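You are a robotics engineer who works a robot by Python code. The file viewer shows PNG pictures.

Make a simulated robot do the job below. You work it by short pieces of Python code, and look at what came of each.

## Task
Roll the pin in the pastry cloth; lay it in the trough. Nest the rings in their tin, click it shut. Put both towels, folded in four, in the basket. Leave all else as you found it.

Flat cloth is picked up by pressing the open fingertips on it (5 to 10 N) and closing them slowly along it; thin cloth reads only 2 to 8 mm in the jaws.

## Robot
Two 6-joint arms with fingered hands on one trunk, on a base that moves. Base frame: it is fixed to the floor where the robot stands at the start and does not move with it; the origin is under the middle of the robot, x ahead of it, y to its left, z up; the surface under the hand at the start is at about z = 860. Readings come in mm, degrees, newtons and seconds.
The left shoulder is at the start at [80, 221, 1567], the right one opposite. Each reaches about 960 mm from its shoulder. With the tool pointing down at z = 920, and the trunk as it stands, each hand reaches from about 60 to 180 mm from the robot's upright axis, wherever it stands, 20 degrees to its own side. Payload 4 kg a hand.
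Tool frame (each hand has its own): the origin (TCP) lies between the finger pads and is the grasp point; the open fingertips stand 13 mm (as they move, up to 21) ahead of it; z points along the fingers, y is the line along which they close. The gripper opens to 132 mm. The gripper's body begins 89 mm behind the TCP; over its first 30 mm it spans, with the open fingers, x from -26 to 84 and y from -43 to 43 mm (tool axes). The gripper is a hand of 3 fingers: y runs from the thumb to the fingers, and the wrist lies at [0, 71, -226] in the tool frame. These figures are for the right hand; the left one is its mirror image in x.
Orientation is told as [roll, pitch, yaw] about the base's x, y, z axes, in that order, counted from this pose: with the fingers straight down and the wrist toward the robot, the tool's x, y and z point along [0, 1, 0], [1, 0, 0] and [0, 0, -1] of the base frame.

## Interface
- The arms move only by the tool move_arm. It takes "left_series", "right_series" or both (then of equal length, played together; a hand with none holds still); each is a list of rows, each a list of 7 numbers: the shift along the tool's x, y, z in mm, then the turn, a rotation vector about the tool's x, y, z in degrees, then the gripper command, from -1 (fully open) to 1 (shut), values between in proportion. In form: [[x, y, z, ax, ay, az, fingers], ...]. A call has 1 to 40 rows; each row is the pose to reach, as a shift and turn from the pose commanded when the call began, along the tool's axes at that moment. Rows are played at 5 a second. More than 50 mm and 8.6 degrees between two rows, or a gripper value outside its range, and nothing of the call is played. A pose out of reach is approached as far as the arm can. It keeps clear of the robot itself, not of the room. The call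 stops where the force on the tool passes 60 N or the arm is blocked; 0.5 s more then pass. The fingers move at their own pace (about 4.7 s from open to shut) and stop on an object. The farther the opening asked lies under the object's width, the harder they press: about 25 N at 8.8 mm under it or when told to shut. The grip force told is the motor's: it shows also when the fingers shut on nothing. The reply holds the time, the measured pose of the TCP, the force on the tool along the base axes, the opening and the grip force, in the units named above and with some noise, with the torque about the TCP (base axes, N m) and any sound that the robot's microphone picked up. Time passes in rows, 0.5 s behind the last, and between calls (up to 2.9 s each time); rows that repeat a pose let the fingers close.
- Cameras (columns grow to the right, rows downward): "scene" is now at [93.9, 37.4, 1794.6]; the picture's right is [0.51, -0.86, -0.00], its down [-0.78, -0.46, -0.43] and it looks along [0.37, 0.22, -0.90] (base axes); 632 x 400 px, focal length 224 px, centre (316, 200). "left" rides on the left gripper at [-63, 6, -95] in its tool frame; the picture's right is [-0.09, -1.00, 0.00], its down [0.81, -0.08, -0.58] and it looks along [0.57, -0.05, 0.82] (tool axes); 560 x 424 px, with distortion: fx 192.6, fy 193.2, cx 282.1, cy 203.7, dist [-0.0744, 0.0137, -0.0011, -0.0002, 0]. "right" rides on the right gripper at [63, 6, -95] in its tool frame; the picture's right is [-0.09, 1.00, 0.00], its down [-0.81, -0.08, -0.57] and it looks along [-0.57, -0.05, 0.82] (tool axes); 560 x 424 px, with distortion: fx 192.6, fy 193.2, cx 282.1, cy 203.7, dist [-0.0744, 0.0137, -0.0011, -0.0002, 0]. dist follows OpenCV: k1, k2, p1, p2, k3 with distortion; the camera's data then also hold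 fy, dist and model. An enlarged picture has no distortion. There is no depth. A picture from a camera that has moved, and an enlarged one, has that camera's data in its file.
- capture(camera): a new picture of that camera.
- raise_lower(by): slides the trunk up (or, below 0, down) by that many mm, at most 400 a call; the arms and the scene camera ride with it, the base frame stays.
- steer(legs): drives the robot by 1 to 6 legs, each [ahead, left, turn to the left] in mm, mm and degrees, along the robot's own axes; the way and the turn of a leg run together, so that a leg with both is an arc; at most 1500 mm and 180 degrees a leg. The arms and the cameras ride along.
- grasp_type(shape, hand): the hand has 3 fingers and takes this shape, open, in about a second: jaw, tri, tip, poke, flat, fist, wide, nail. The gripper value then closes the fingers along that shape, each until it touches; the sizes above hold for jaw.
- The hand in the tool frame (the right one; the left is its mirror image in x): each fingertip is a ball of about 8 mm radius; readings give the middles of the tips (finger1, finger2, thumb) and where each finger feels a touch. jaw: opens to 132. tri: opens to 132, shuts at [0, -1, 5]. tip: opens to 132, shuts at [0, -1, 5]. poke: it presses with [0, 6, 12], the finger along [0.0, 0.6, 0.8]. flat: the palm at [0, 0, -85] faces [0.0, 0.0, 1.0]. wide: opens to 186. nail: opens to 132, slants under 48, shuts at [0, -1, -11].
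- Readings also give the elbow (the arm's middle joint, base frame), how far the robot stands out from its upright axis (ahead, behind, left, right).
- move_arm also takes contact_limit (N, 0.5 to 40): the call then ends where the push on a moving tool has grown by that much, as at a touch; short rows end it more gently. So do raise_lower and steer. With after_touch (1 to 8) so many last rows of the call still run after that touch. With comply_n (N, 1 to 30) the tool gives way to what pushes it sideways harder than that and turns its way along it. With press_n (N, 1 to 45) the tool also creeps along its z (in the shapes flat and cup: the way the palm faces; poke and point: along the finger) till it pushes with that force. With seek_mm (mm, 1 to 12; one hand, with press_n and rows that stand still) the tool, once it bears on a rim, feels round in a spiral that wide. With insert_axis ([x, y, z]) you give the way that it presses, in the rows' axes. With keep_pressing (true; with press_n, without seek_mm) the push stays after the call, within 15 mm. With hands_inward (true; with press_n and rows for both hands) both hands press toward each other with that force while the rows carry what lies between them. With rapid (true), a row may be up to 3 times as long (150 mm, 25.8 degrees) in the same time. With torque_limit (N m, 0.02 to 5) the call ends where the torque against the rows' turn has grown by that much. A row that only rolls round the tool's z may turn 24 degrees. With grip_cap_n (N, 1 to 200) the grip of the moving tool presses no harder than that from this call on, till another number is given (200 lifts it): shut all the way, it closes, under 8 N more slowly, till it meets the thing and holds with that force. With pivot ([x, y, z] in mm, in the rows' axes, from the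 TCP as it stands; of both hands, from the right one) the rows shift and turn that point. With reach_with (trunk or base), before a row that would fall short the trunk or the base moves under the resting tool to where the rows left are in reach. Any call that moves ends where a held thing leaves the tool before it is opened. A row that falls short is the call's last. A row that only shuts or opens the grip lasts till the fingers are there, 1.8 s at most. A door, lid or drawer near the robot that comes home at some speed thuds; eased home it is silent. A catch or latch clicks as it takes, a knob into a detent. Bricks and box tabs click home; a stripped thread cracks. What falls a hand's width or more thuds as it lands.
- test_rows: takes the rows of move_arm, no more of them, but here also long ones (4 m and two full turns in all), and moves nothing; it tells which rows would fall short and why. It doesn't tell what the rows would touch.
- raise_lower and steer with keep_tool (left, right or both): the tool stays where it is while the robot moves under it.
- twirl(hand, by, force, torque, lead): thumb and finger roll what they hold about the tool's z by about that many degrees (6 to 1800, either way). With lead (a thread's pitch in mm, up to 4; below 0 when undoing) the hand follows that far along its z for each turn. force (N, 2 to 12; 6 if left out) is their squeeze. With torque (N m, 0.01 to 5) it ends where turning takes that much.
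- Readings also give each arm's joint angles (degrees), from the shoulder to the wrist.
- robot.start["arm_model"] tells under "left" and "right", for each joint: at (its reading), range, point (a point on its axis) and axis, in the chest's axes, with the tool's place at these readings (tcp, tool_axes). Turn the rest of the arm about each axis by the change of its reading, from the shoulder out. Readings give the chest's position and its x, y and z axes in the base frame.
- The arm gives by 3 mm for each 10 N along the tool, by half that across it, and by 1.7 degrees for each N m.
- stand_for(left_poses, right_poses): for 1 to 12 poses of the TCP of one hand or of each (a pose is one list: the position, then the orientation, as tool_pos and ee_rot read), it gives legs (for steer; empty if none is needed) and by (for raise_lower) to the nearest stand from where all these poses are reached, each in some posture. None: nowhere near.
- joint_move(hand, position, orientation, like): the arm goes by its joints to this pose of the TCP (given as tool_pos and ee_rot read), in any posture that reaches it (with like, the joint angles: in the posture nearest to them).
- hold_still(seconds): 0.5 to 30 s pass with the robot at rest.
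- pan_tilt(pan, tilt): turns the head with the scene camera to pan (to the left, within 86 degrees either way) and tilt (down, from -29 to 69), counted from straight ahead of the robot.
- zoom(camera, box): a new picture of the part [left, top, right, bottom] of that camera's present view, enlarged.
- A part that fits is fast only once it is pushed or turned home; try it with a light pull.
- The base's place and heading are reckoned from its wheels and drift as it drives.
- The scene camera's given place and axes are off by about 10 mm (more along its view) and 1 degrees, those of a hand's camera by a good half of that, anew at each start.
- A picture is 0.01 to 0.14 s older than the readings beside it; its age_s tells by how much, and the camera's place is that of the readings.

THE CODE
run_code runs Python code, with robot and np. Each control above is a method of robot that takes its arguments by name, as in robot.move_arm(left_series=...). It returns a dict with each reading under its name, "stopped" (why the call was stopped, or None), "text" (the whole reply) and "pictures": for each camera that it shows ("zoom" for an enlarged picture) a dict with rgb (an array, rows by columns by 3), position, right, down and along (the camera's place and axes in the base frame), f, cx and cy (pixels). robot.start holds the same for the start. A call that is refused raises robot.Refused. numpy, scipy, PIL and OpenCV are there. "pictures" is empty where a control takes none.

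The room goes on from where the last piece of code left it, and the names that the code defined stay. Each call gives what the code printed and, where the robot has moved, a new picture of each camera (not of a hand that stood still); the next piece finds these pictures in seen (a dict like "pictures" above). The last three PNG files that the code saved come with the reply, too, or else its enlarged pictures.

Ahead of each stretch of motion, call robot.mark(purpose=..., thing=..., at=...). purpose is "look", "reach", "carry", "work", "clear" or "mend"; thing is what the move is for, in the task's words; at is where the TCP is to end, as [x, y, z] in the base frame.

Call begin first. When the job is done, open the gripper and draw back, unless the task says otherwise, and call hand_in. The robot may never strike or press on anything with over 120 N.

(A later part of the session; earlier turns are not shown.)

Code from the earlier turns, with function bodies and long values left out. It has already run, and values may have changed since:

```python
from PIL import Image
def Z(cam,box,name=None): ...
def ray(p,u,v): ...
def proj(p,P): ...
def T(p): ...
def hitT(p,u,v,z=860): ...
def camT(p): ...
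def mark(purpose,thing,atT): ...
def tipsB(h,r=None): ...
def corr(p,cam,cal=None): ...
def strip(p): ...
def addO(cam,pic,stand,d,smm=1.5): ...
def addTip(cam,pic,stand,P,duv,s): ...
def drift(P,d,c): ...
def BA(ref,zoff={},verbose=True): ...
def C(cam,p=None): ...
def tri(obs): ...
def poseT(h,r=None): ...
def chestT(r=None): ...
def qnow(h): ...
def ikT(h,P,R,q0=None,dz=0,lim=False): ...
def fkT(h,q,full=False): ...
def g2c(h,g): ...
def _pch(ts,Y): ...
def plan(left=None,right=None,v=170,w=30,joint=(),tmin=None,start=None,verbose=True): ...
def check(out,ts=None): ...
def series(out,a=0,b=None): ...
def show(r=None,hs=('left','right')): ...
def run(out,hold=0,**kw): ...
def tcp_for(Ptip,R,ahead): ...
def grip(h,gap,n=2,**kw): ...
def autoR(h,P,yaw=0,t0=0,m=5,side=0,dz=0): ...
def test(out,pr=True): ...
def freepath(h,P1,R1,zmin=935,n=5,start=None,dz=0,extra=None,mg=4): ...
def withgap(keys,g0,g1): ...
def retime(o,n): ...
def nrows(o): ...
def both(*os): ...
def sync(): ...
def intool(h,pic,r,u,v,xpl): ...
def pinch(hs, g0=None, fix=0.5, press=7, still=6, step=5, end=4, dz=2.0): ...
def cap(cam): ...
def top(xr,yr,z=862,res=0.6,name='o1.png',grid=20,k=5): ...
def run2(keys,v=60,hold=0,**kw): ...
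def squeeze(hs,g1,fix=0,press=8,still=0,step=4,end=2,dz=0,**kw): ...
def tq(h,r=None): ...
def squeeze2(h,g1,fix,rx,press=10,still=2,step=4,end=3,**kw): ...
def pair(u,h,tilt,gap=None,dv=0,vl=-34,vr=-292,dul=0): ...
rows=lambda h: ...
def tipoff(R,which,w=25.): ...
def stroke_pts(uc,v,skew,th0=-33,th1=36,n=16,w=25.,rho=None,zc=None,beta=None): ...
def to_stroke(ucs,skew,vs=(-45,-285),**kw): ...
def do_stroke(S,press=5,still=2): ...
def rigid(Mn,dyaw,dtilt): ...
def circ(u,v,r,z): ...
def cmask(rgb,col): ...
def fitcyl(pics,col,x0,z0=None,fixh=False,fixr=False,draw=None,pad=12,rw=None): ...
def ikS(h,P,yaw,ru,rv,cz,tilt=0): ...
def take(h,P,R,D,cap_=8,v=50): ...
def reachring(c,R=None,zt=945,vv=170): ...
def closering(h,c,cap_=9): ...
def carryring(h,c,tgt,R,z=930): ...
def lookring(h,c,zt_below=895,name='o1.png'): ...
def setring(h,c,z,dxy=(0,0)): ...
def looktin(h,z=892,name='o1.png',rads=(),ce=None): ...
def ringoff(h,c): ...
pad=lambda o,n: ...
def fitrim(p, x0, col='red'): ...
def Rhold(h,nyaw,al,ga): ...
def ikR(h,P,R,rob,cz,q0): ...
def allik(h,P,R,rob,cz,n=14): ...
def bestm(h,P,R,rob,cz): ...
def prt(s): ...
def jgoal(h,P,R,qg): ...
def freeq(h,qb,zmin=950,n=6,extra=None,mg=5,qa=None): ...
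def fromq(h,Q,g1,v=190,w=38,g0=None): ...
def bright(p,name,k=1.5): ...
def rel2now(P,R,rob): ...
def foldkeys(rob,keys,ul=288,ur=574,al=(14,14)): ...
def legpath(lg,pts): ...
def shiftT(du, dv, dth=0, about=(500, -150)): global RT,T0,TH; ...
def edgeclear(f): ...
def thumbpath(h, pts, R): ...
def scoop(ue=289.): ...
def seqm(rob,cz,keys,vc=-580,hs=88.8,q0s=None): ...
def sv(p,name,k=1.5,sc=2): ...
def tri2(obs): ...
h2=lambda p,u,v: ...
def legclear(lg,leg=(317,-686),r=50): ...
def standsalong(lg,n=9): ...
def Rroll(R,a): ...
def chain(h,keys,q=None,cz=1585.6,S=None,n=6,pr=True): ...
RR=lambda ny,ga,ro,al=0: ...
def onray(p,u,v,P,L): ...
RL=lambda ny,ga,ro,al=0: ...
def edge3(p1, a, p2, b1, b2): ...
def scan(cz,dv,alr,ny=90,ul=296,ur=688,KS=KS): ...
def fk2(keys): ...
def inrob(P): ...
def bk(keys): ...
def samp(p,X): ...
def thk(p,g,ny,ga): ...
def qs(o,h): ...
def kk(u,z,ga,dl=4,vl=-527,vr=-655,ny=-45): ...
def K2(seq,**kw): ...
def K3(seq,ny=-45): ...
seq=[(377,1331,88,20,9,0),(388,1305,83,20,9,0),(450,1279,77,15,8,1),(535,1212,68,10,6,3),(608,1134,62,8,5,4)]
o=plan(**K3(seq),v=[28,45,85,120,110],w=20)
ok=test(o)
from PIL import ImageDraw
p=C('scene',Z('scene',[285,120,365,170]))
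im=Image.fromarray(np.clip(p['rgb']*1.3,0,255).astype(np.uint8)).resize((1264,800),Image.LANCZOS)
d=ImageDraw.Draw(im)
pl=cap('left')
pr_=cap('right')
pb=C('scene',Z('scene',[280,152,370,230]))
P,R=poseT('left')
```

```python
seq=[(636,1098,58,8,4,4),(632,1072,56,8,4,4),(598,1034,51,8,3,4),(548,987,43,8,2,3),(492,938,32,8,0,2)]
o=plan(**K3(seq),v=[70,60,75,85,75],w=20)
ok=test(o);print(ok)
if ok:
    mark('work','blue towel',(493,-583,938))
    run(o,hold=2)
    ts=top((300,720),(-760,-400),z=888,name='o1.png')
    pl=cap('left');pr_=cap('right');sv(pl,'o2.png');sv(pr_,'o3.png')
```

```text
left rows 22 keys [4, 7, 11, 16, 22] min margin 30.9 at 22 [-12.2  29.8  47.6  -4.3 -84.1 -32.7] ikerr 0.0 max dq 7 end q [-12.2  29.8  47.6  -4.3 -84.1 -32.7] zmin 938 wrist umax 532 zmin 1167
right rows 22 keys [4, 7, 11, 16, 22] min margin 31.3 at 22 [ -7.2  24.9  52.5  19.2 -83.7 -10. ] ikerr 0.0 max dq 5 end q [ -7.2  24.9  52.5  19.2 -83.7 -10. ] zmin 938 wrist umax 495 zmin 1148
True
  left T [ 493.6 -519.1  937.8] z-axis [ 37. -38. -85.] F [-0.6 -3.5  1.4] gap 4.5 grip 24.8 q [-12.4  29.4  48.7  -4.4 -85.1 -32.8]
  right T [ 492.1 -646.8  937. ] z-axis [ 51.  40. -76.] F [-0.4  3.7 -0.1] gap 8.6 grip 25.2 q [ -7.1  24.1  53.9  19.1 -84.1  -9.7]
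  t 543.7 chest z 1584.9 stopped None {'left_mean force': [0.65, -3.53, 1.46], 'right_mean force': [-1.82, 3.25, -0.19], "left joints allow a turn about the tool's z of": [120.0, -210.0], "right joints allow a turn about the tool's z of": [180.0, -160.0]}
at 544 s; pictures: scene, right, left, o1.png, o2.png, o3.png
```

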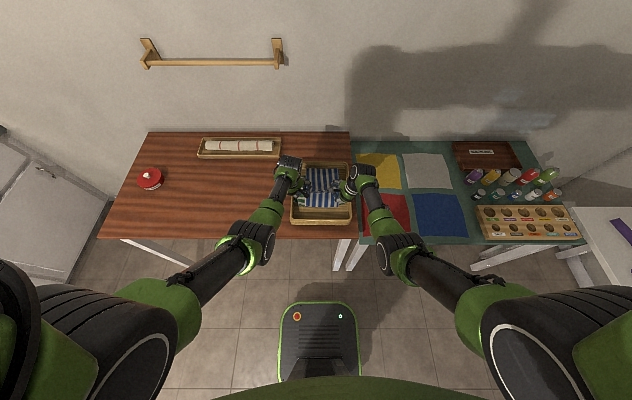

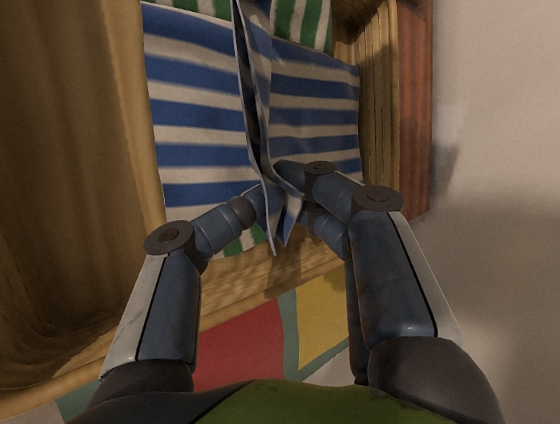

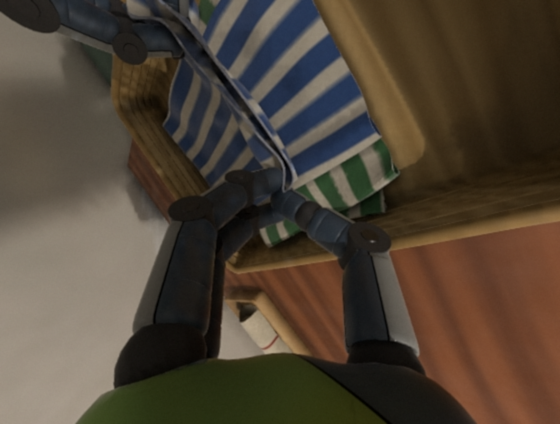

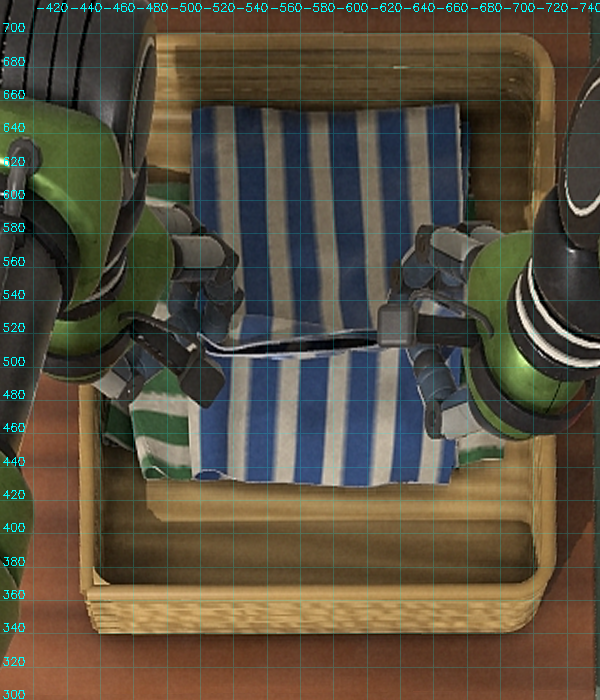

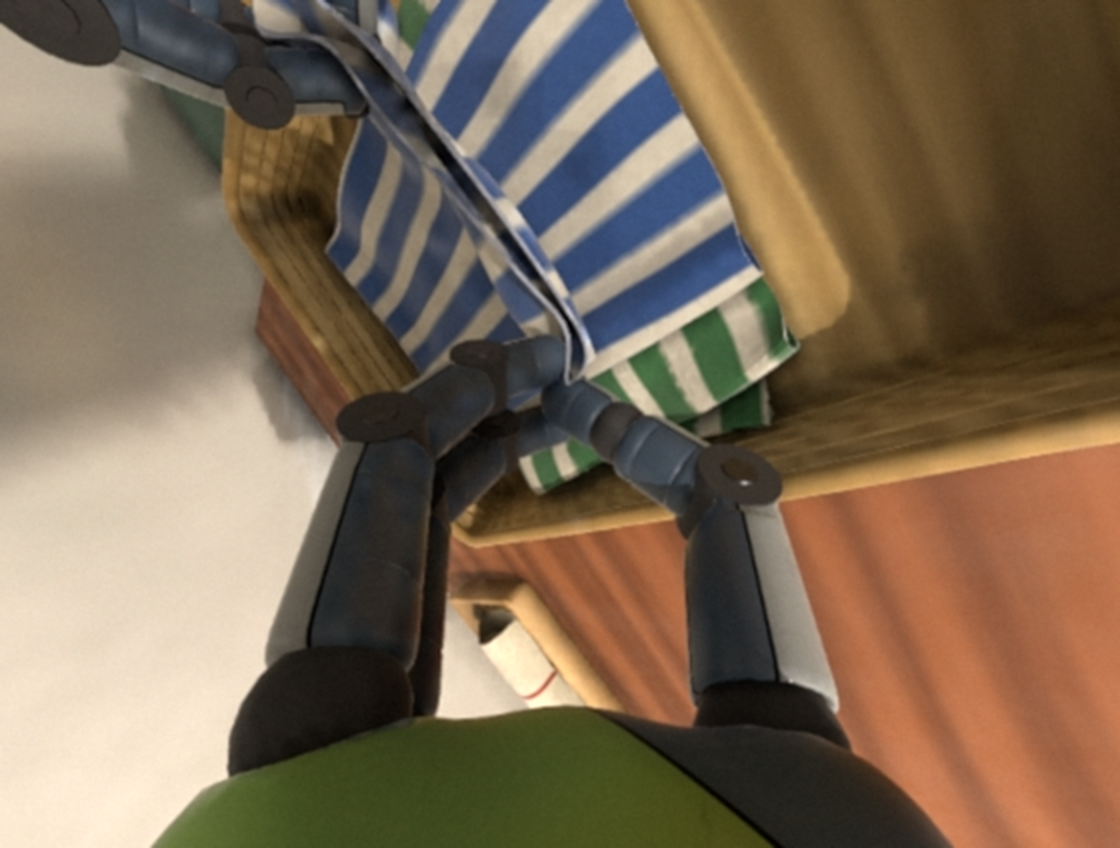

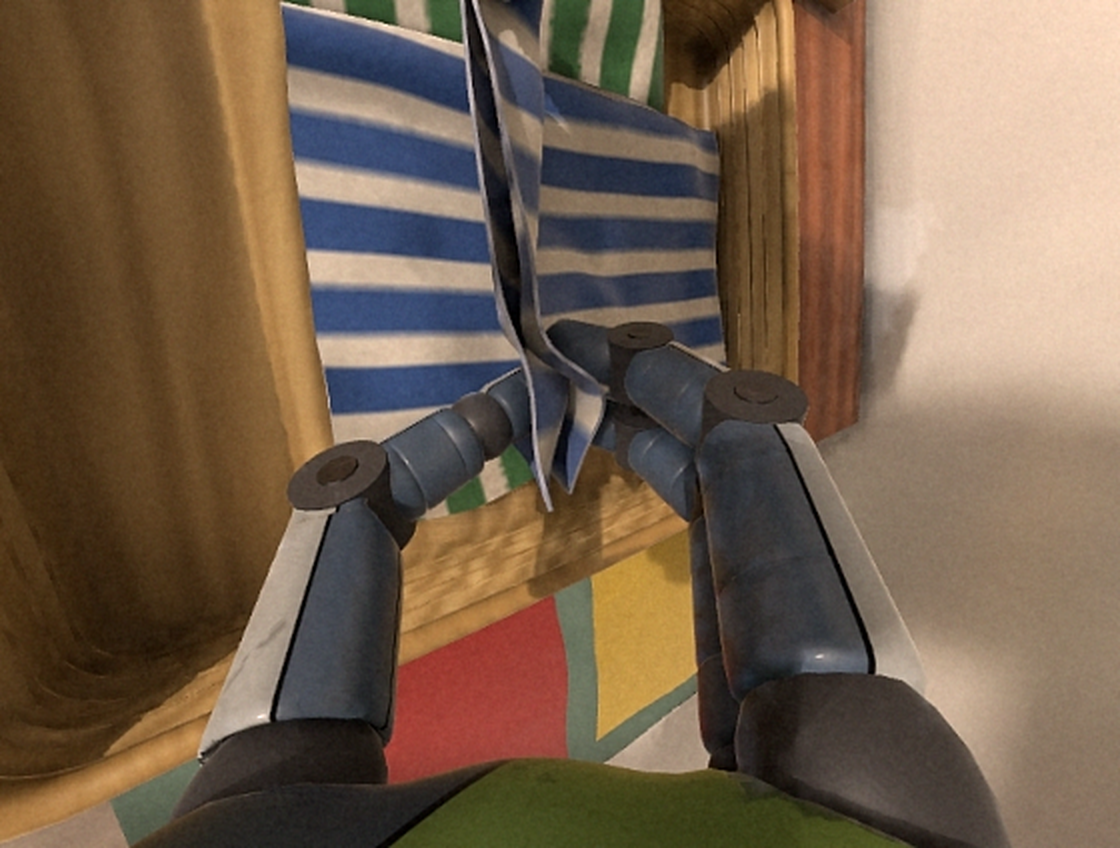

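```python
o=plan(left=[((471,-520,912),Rhold('left',-45,0,22),0)],right=[((470,-645,910),Rhold('right',0,24,23),0)],v=45,w=16)
ok=test(o);print(ok)
if ok:
    mark('work','blue towel',(470,-583,911))
    run(o,hold=2)
    ts=top((300,720),(-760,-400),z=888,name='o1.png')
    pl=cap('left');pr_=cap('right');sv(pl,'o2.png');sv(pr_,'o3.png')
```

```text
left rows 4 keys [4] min margin 29.6 at 3 [-14.6  34.6  36.5  -8.3 -85.4 -29.3] ikerr 0.0 max dq 5 end q [-15.1  35.8  33.7  -9.  -85.1 -28.5] zmin 912 wrist umax 458 zmin 1148
right rows 4 keys [4] min margin 29.2 at 3 [ -7.2  30.8  39.5  20.3 -85.8  -9.6] ikerr 0.0 max dq 6 end q [ -7.1  32.3  36.1  20.5 -85.7  -9.8] zmin 910 wrist umax 454 zmin 1127
True
  left T [ 471.2 -520.   911.7] z-axis [ 27. -27. -93.] F [-0.  -2.7  1.2] gap 4.5 grip 25.0 q [-15.3  34.5  36.4  -8.9 -86.2 -28.4]
  right T [ 469.8 -645.   910.8] z-axis [ 36.  40. -84.] F [-0.4  2.8 -0.5] gap 8.6 grip 25.0 q [ -7.1  30.7  39.5  20.2 -87.1  -9.4]
  t 545.1 chest z 1584.9 stopped None {'left_mean force': [0.57, -2.5, 0.77], 'right_mean force': [-1.79, 2.24, -0.28], "left joints allow a turn about the tool's z of": [130.0, -200.0], "right joints allow a turn about the tool's z of": [170.0, -160.0]}
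at 545 s; pictures: scene, right, left, o1.png, o2.png, o3.png
```

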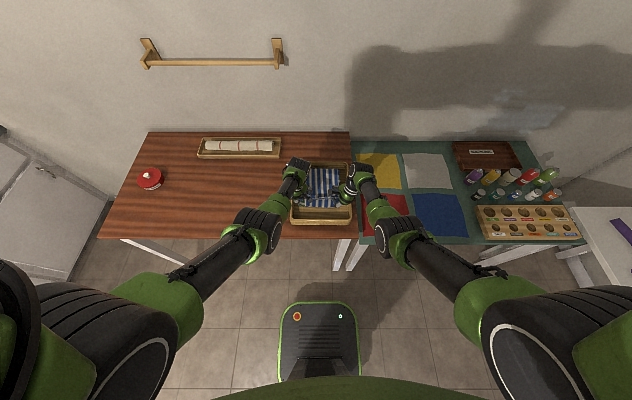

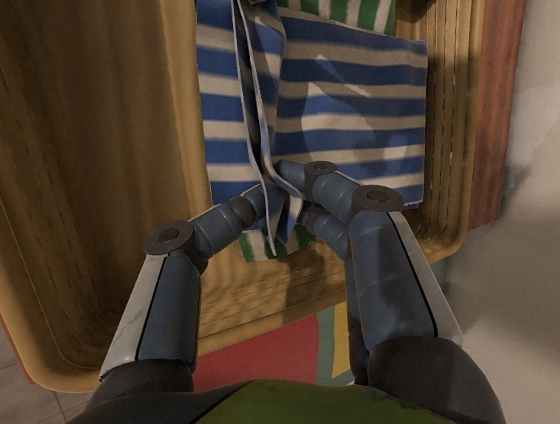

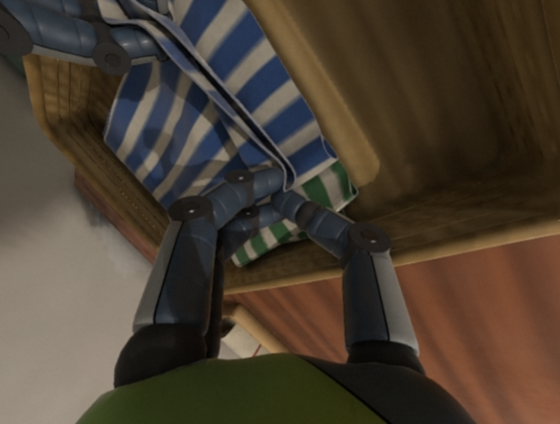

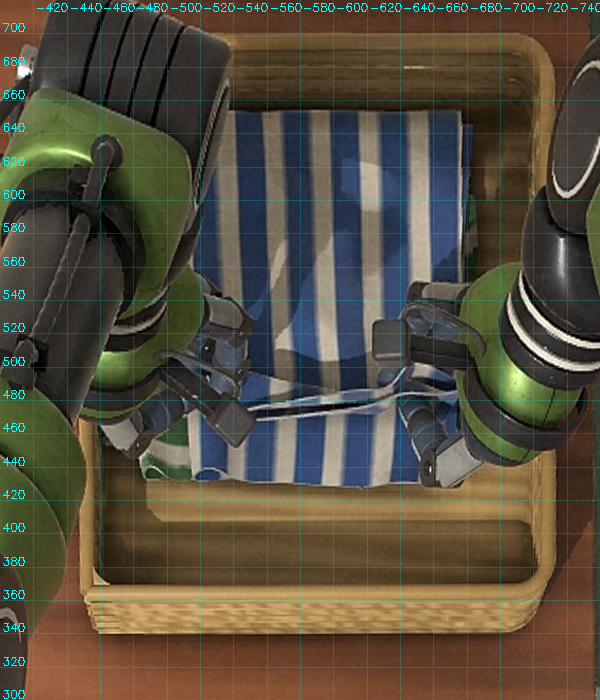

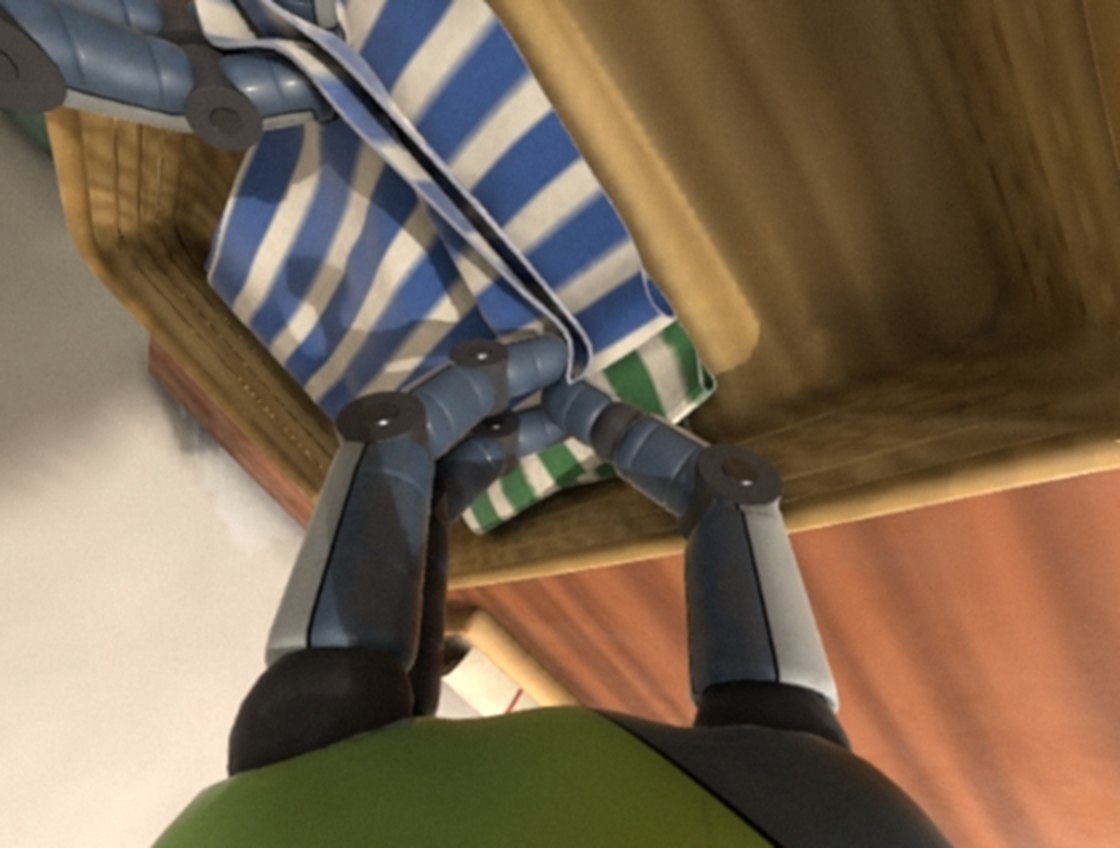

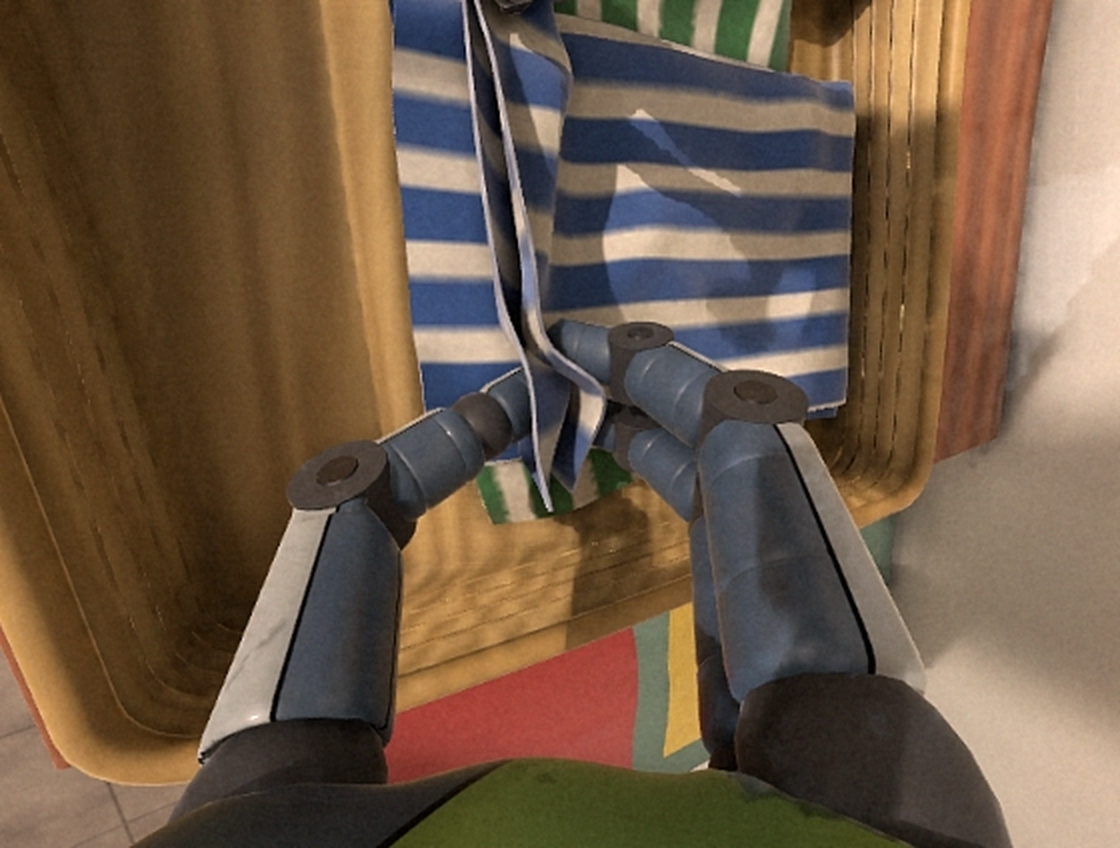

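```python
RLf=Rhold('left',-45,0,22);RRf=Rhold('right',0,24,23)
o=plan(left=[((463,-520,911),RLf,0),((457,-519,919),RLf,24),((444,-517,934),RLf,42),((412,-505,1015),Rhold('left',-35,3,34),62)],
       right=[((462,-645,909),RRf,0),((456,-645,917),RRf,24),((443,-646,932),RRf,42),((412,-665,1015),Rhold('right',0,20,36),62)],v=[30,40,50,110],w=20)
ok=test(o);print(ok)
if ok:
    mark('clear','blue towel',(412,-585,1015))
    run(o)
    ts=top((300,720),(-760,-400),z=888,name='o1.png')
    pl=cap('left');pr_=cap('right');sv(pl,'o2.png');sv(pr_,'o3.png')
```

```text
left rows 16 keys [2, 7, 11, 16] min margin 9.5 at 16 [ -11.9   11.3   87.8   -0.2 -105.5  -25.5] ikerr 0.0 max dq 10 end q [ -11.9   11.3   87.8   -0.2 -105.5  -25.5] zmin 911 wrist umax 457 zmin 1147
right rows 16 keys [2, 7, 11, 16] min margin 14.0 at 16 [  -8.4    7.    91.1   16.1 -101.    -0.7] ikerr 0.0 max dq 10 end q [  -8.4    7.    91.1   16.1 -101.    -0.7] zmin 909 wrist umax 454 zmin 1126
True
  left T [ 412.2 -504.3 1015.4] z-axis [ 43. -36. -83.] F [-0.5  0.9  0.1] gap 61.4 grip 0.1 q [ -12.4   11.1   88.5   -0.7 -106.   -25. ]
  right T [ 412.1 -666.1 1015.2] z-axis [ 55.  34. -76.] F [-1.3 -0.6  0.4] gap 61.4 grip 0.1 q [  -7.9    6.7   91.8   16.4 -101.5   -0.9]
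  t 549.1 chest z 1584.9 stopped None {"left joints allow a turn about the tool's z of": [140.0, -200.0], "right joints allow a turn about the tool's z of": [170.0, -160.0]}
at 549 s; pictures: scene, right, left, o1.png, o2.png, o3.png
```

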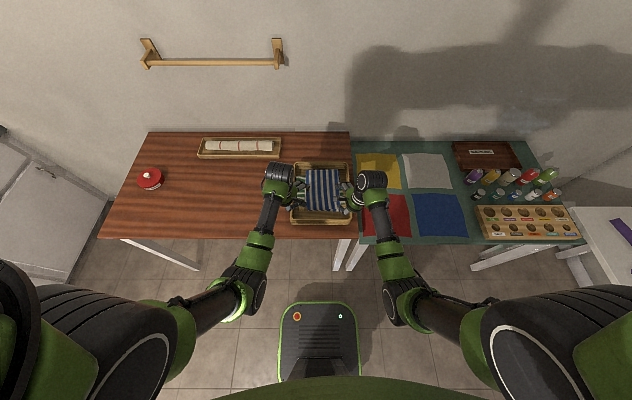

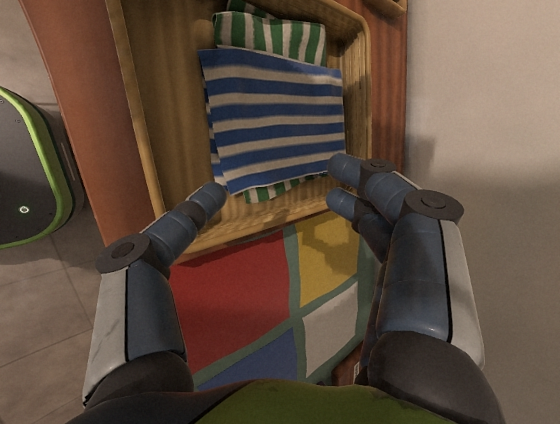

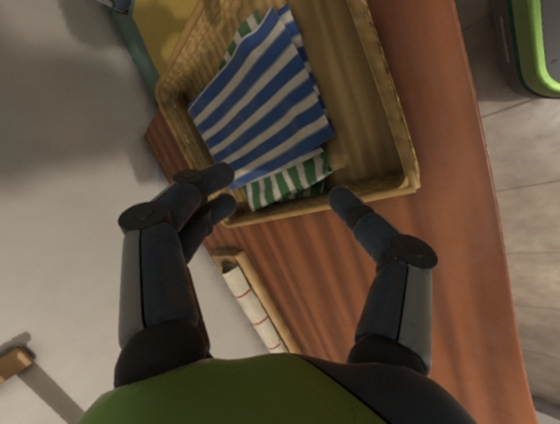

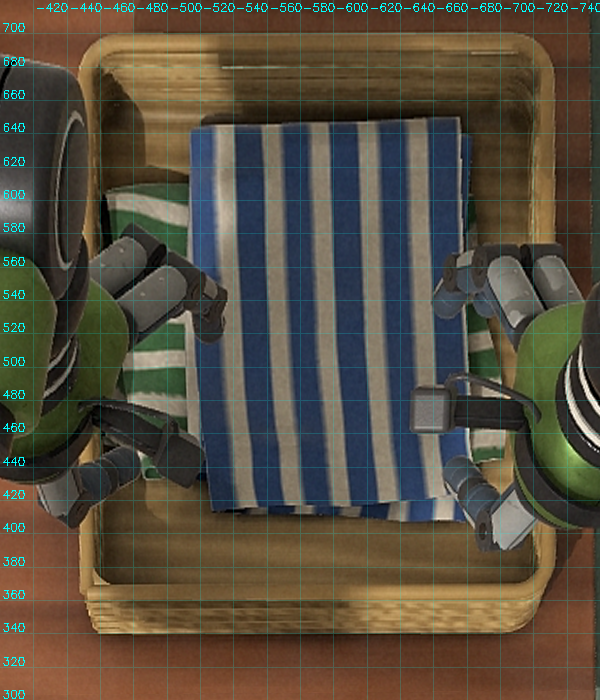

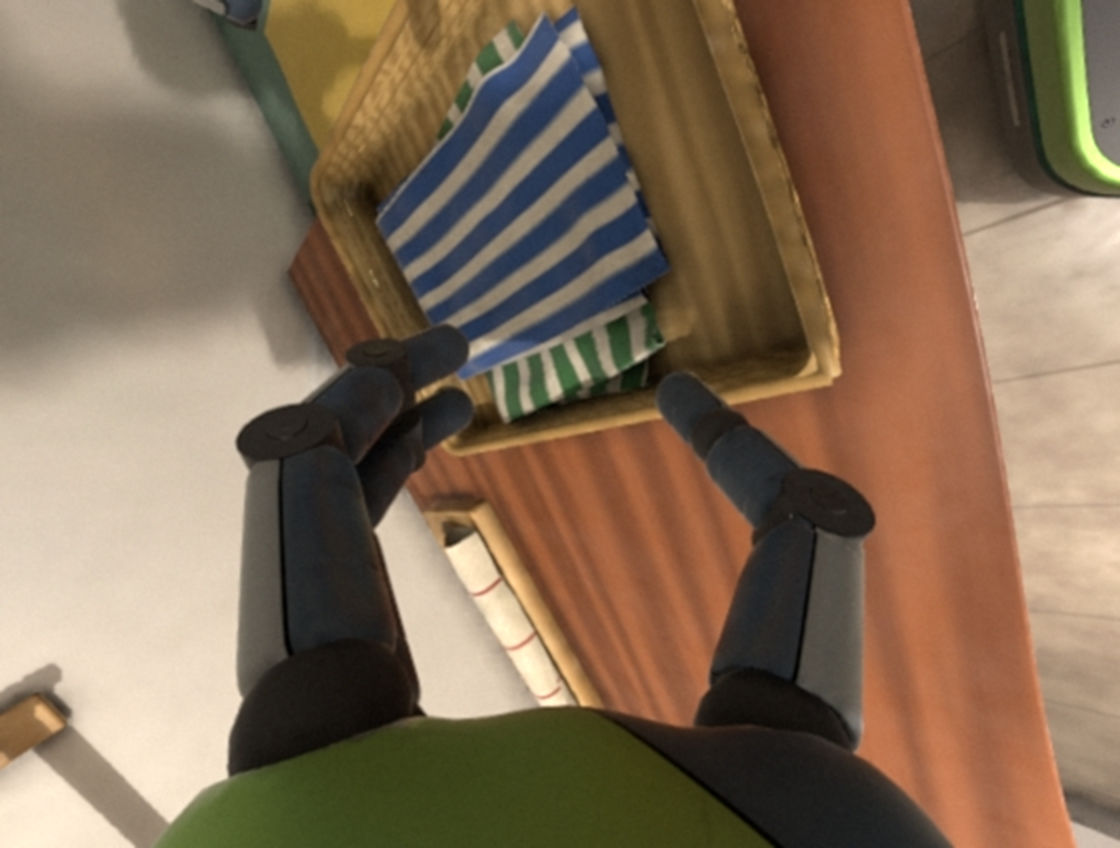

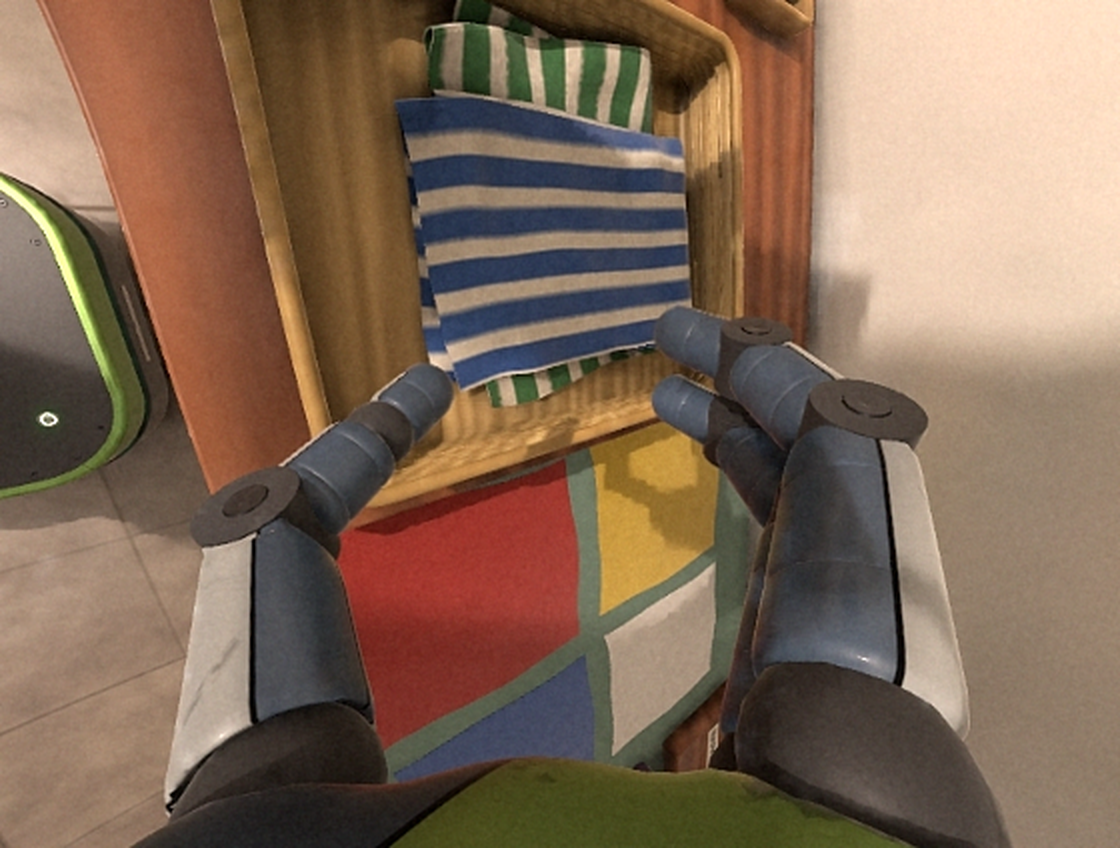

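```python
o=plan(left=[((275,-410,1085),Rhold('left',0,10,68),125)],right=[((275,-770,1085),Rhold('right',0,10,68),125)],v=130,w=28)
ok=test(o);print(ok)
if ok:
    mark('clear','blue towel',(275,-590,1085))
    run(o)
    ts=top((300,720),(-760,-400),z=885,name='o1.png')
    pl=C('left',Z('left',[270,20,430,190]));sv(pl,'o2.png')
    pr_=cap('right');sv(pr_,'o3.png')
```

```text
left rows 12 keys [12] min margin 9.6 at 1 [ -11.8   10.6   88.9   -0.3 -105.4  -24.9] ikerr 0.0 max dq 6 end q [ -1.7 -31.8 126.    7.8 -66.7  -8.5] zmin 1015 wrist umax 364 zmin 1234
right rows 12 keys [12] min margin 14.0 at 1 [  -8.1    6.5   91.9   16.1 -101.    -0.9] ikerr 0.0 max dq 5 end q [  0.7 -32.6 126.5   8.3 -66.6  -9.9] zmin 1015 wrist umax 346 zmin 1228
True
  left T [ 273.4 -410.  1084.4] z-axis [ 91. -18. -36.] F [-1.8  2.6  1.3] gap 125.4 grip 0.1 q [ -1.8 -32.3 126.    8.3 -65.9  -8.8]
  right T [ 273.9 -769.9 1085.1] z-axis [ 91.  17. -37.] F [-0.3  0.4  0.1] gap 126.7 grip 0.1 q [  1.3 -32.9 126.6   8.6 -66.2 -10.8]
  t 552.8 chest z 1584.9 stopped None {"left joints allow a turn about the tool's z of": [160.0, -60.0], "right joints allow a turn about the tool's z of": [40.0, -160.0]}
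at 553 s; pictures: scene, right, left, o1.png, o2.png, o3.png
```

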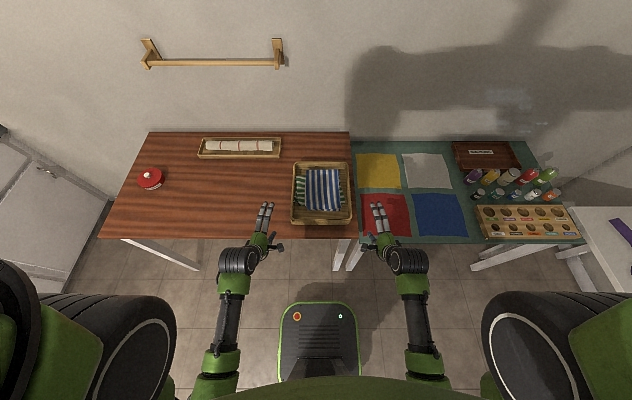

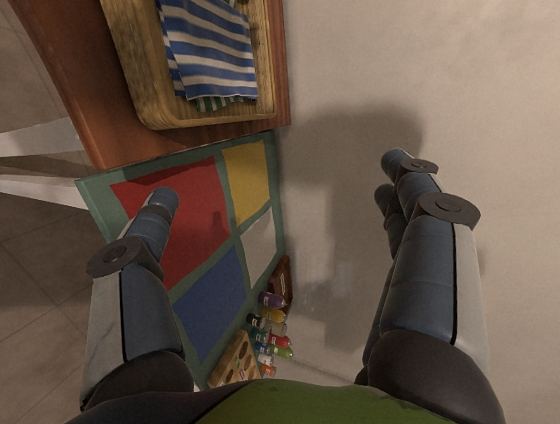

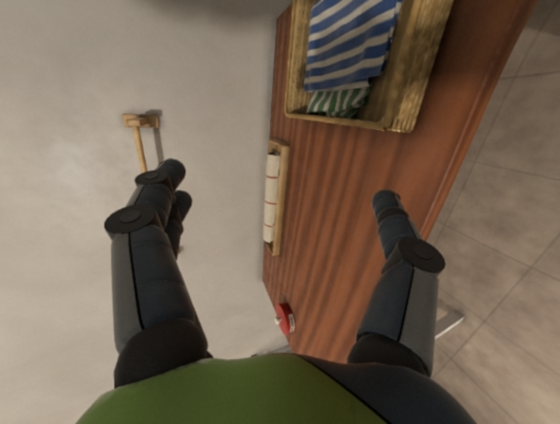

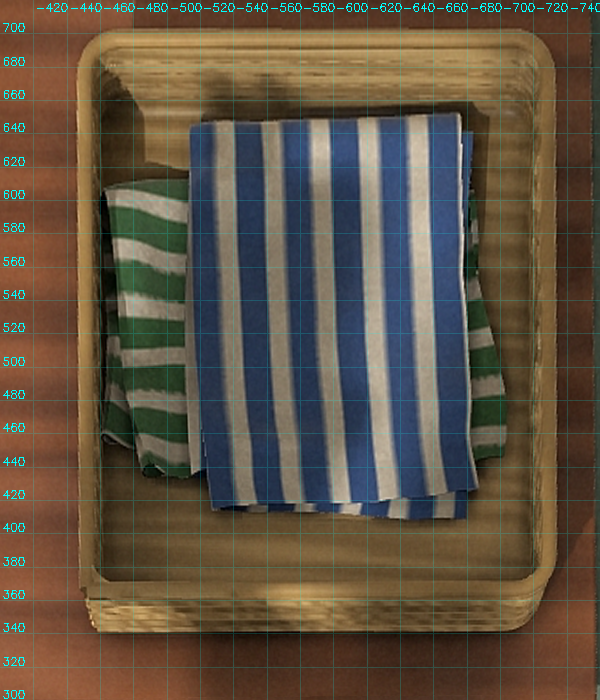

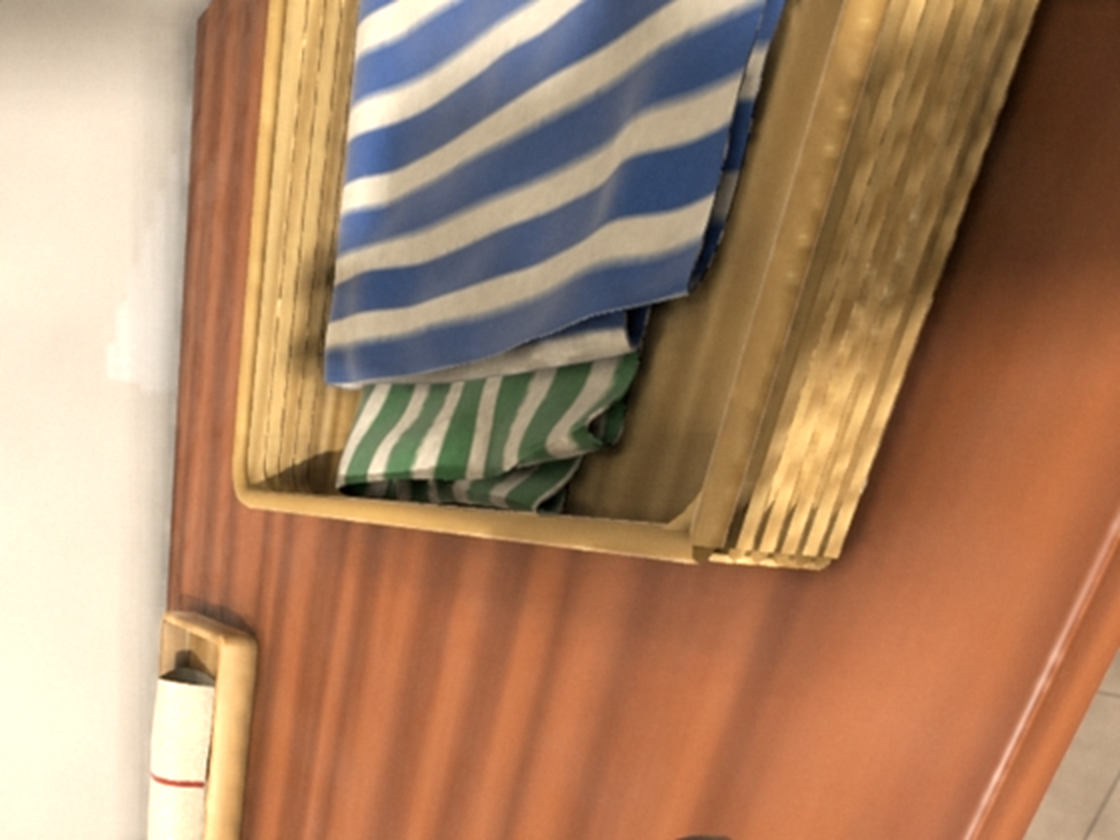

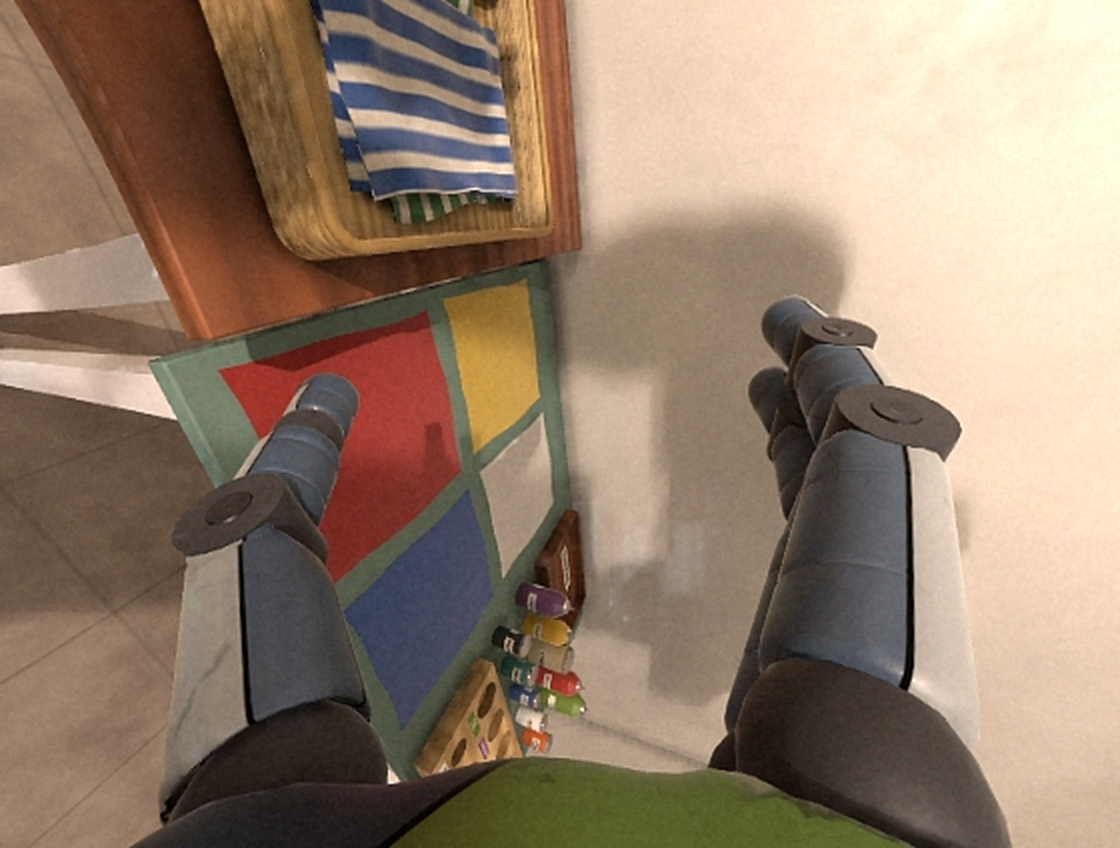

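```python
sv(Z('scene',[125,158,175,195]),'o1.png',k=1.3)
sv(Z('scene',[190,125,290,170]),'o2.png',k=1.3)
sv(Z('scene',[90,100,600,290]),'o3.png',k=1.3)
```

```text
at 553 s; pictures: o1.png, o2.png, o3.png
```

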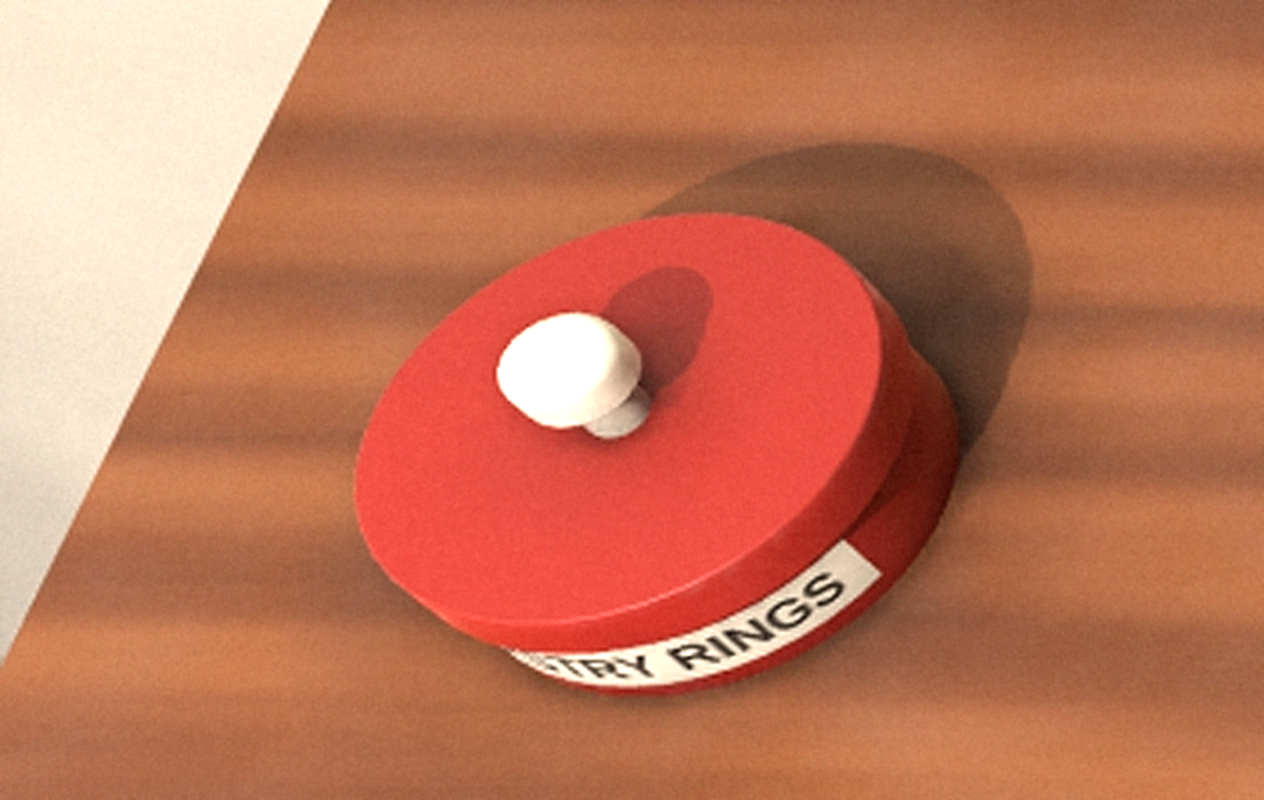

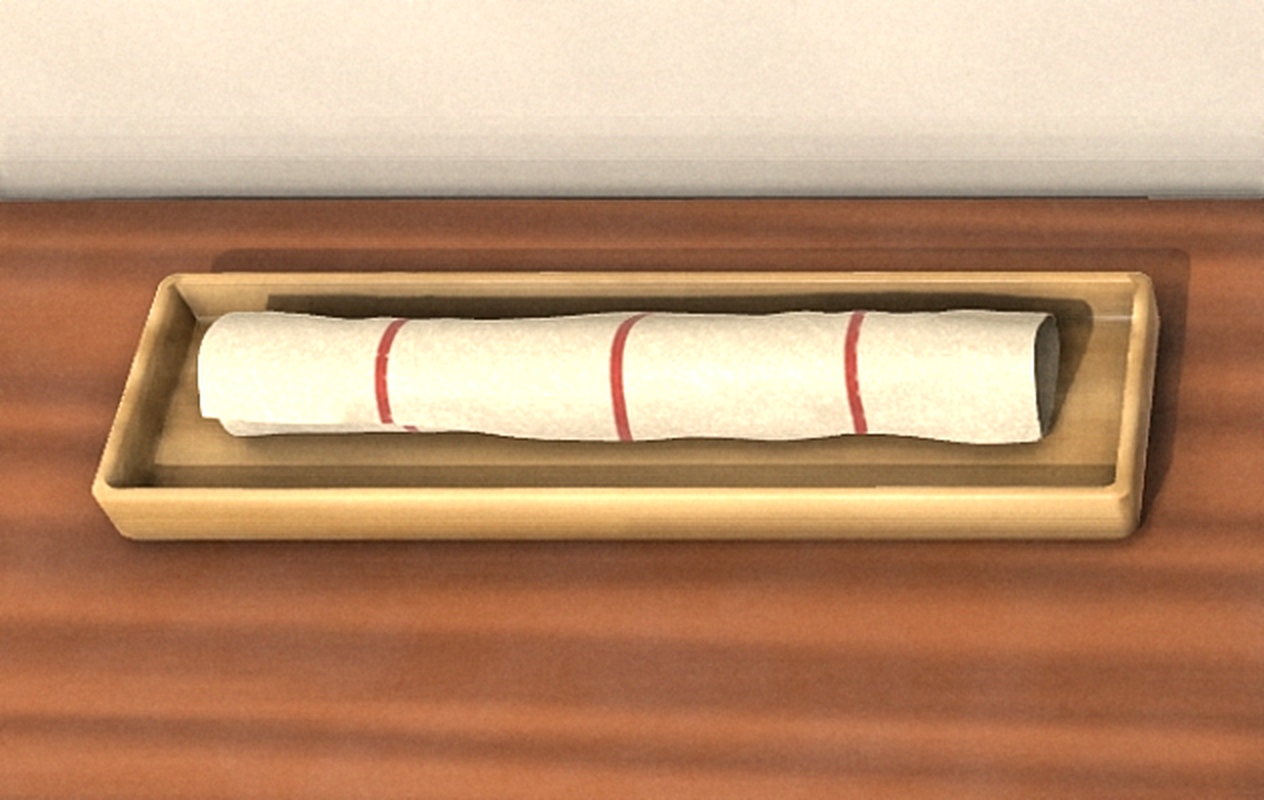

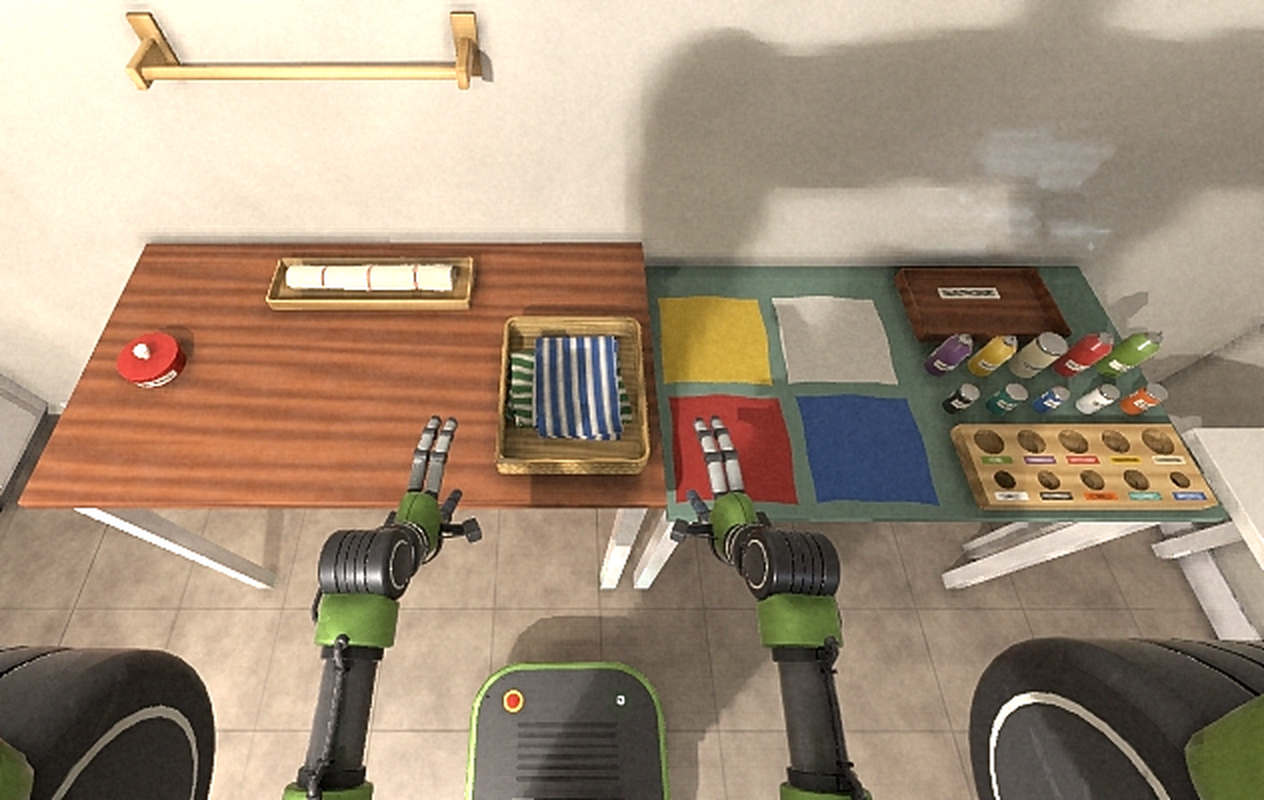

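Request:
hand_in()

```text
Handed in.
```

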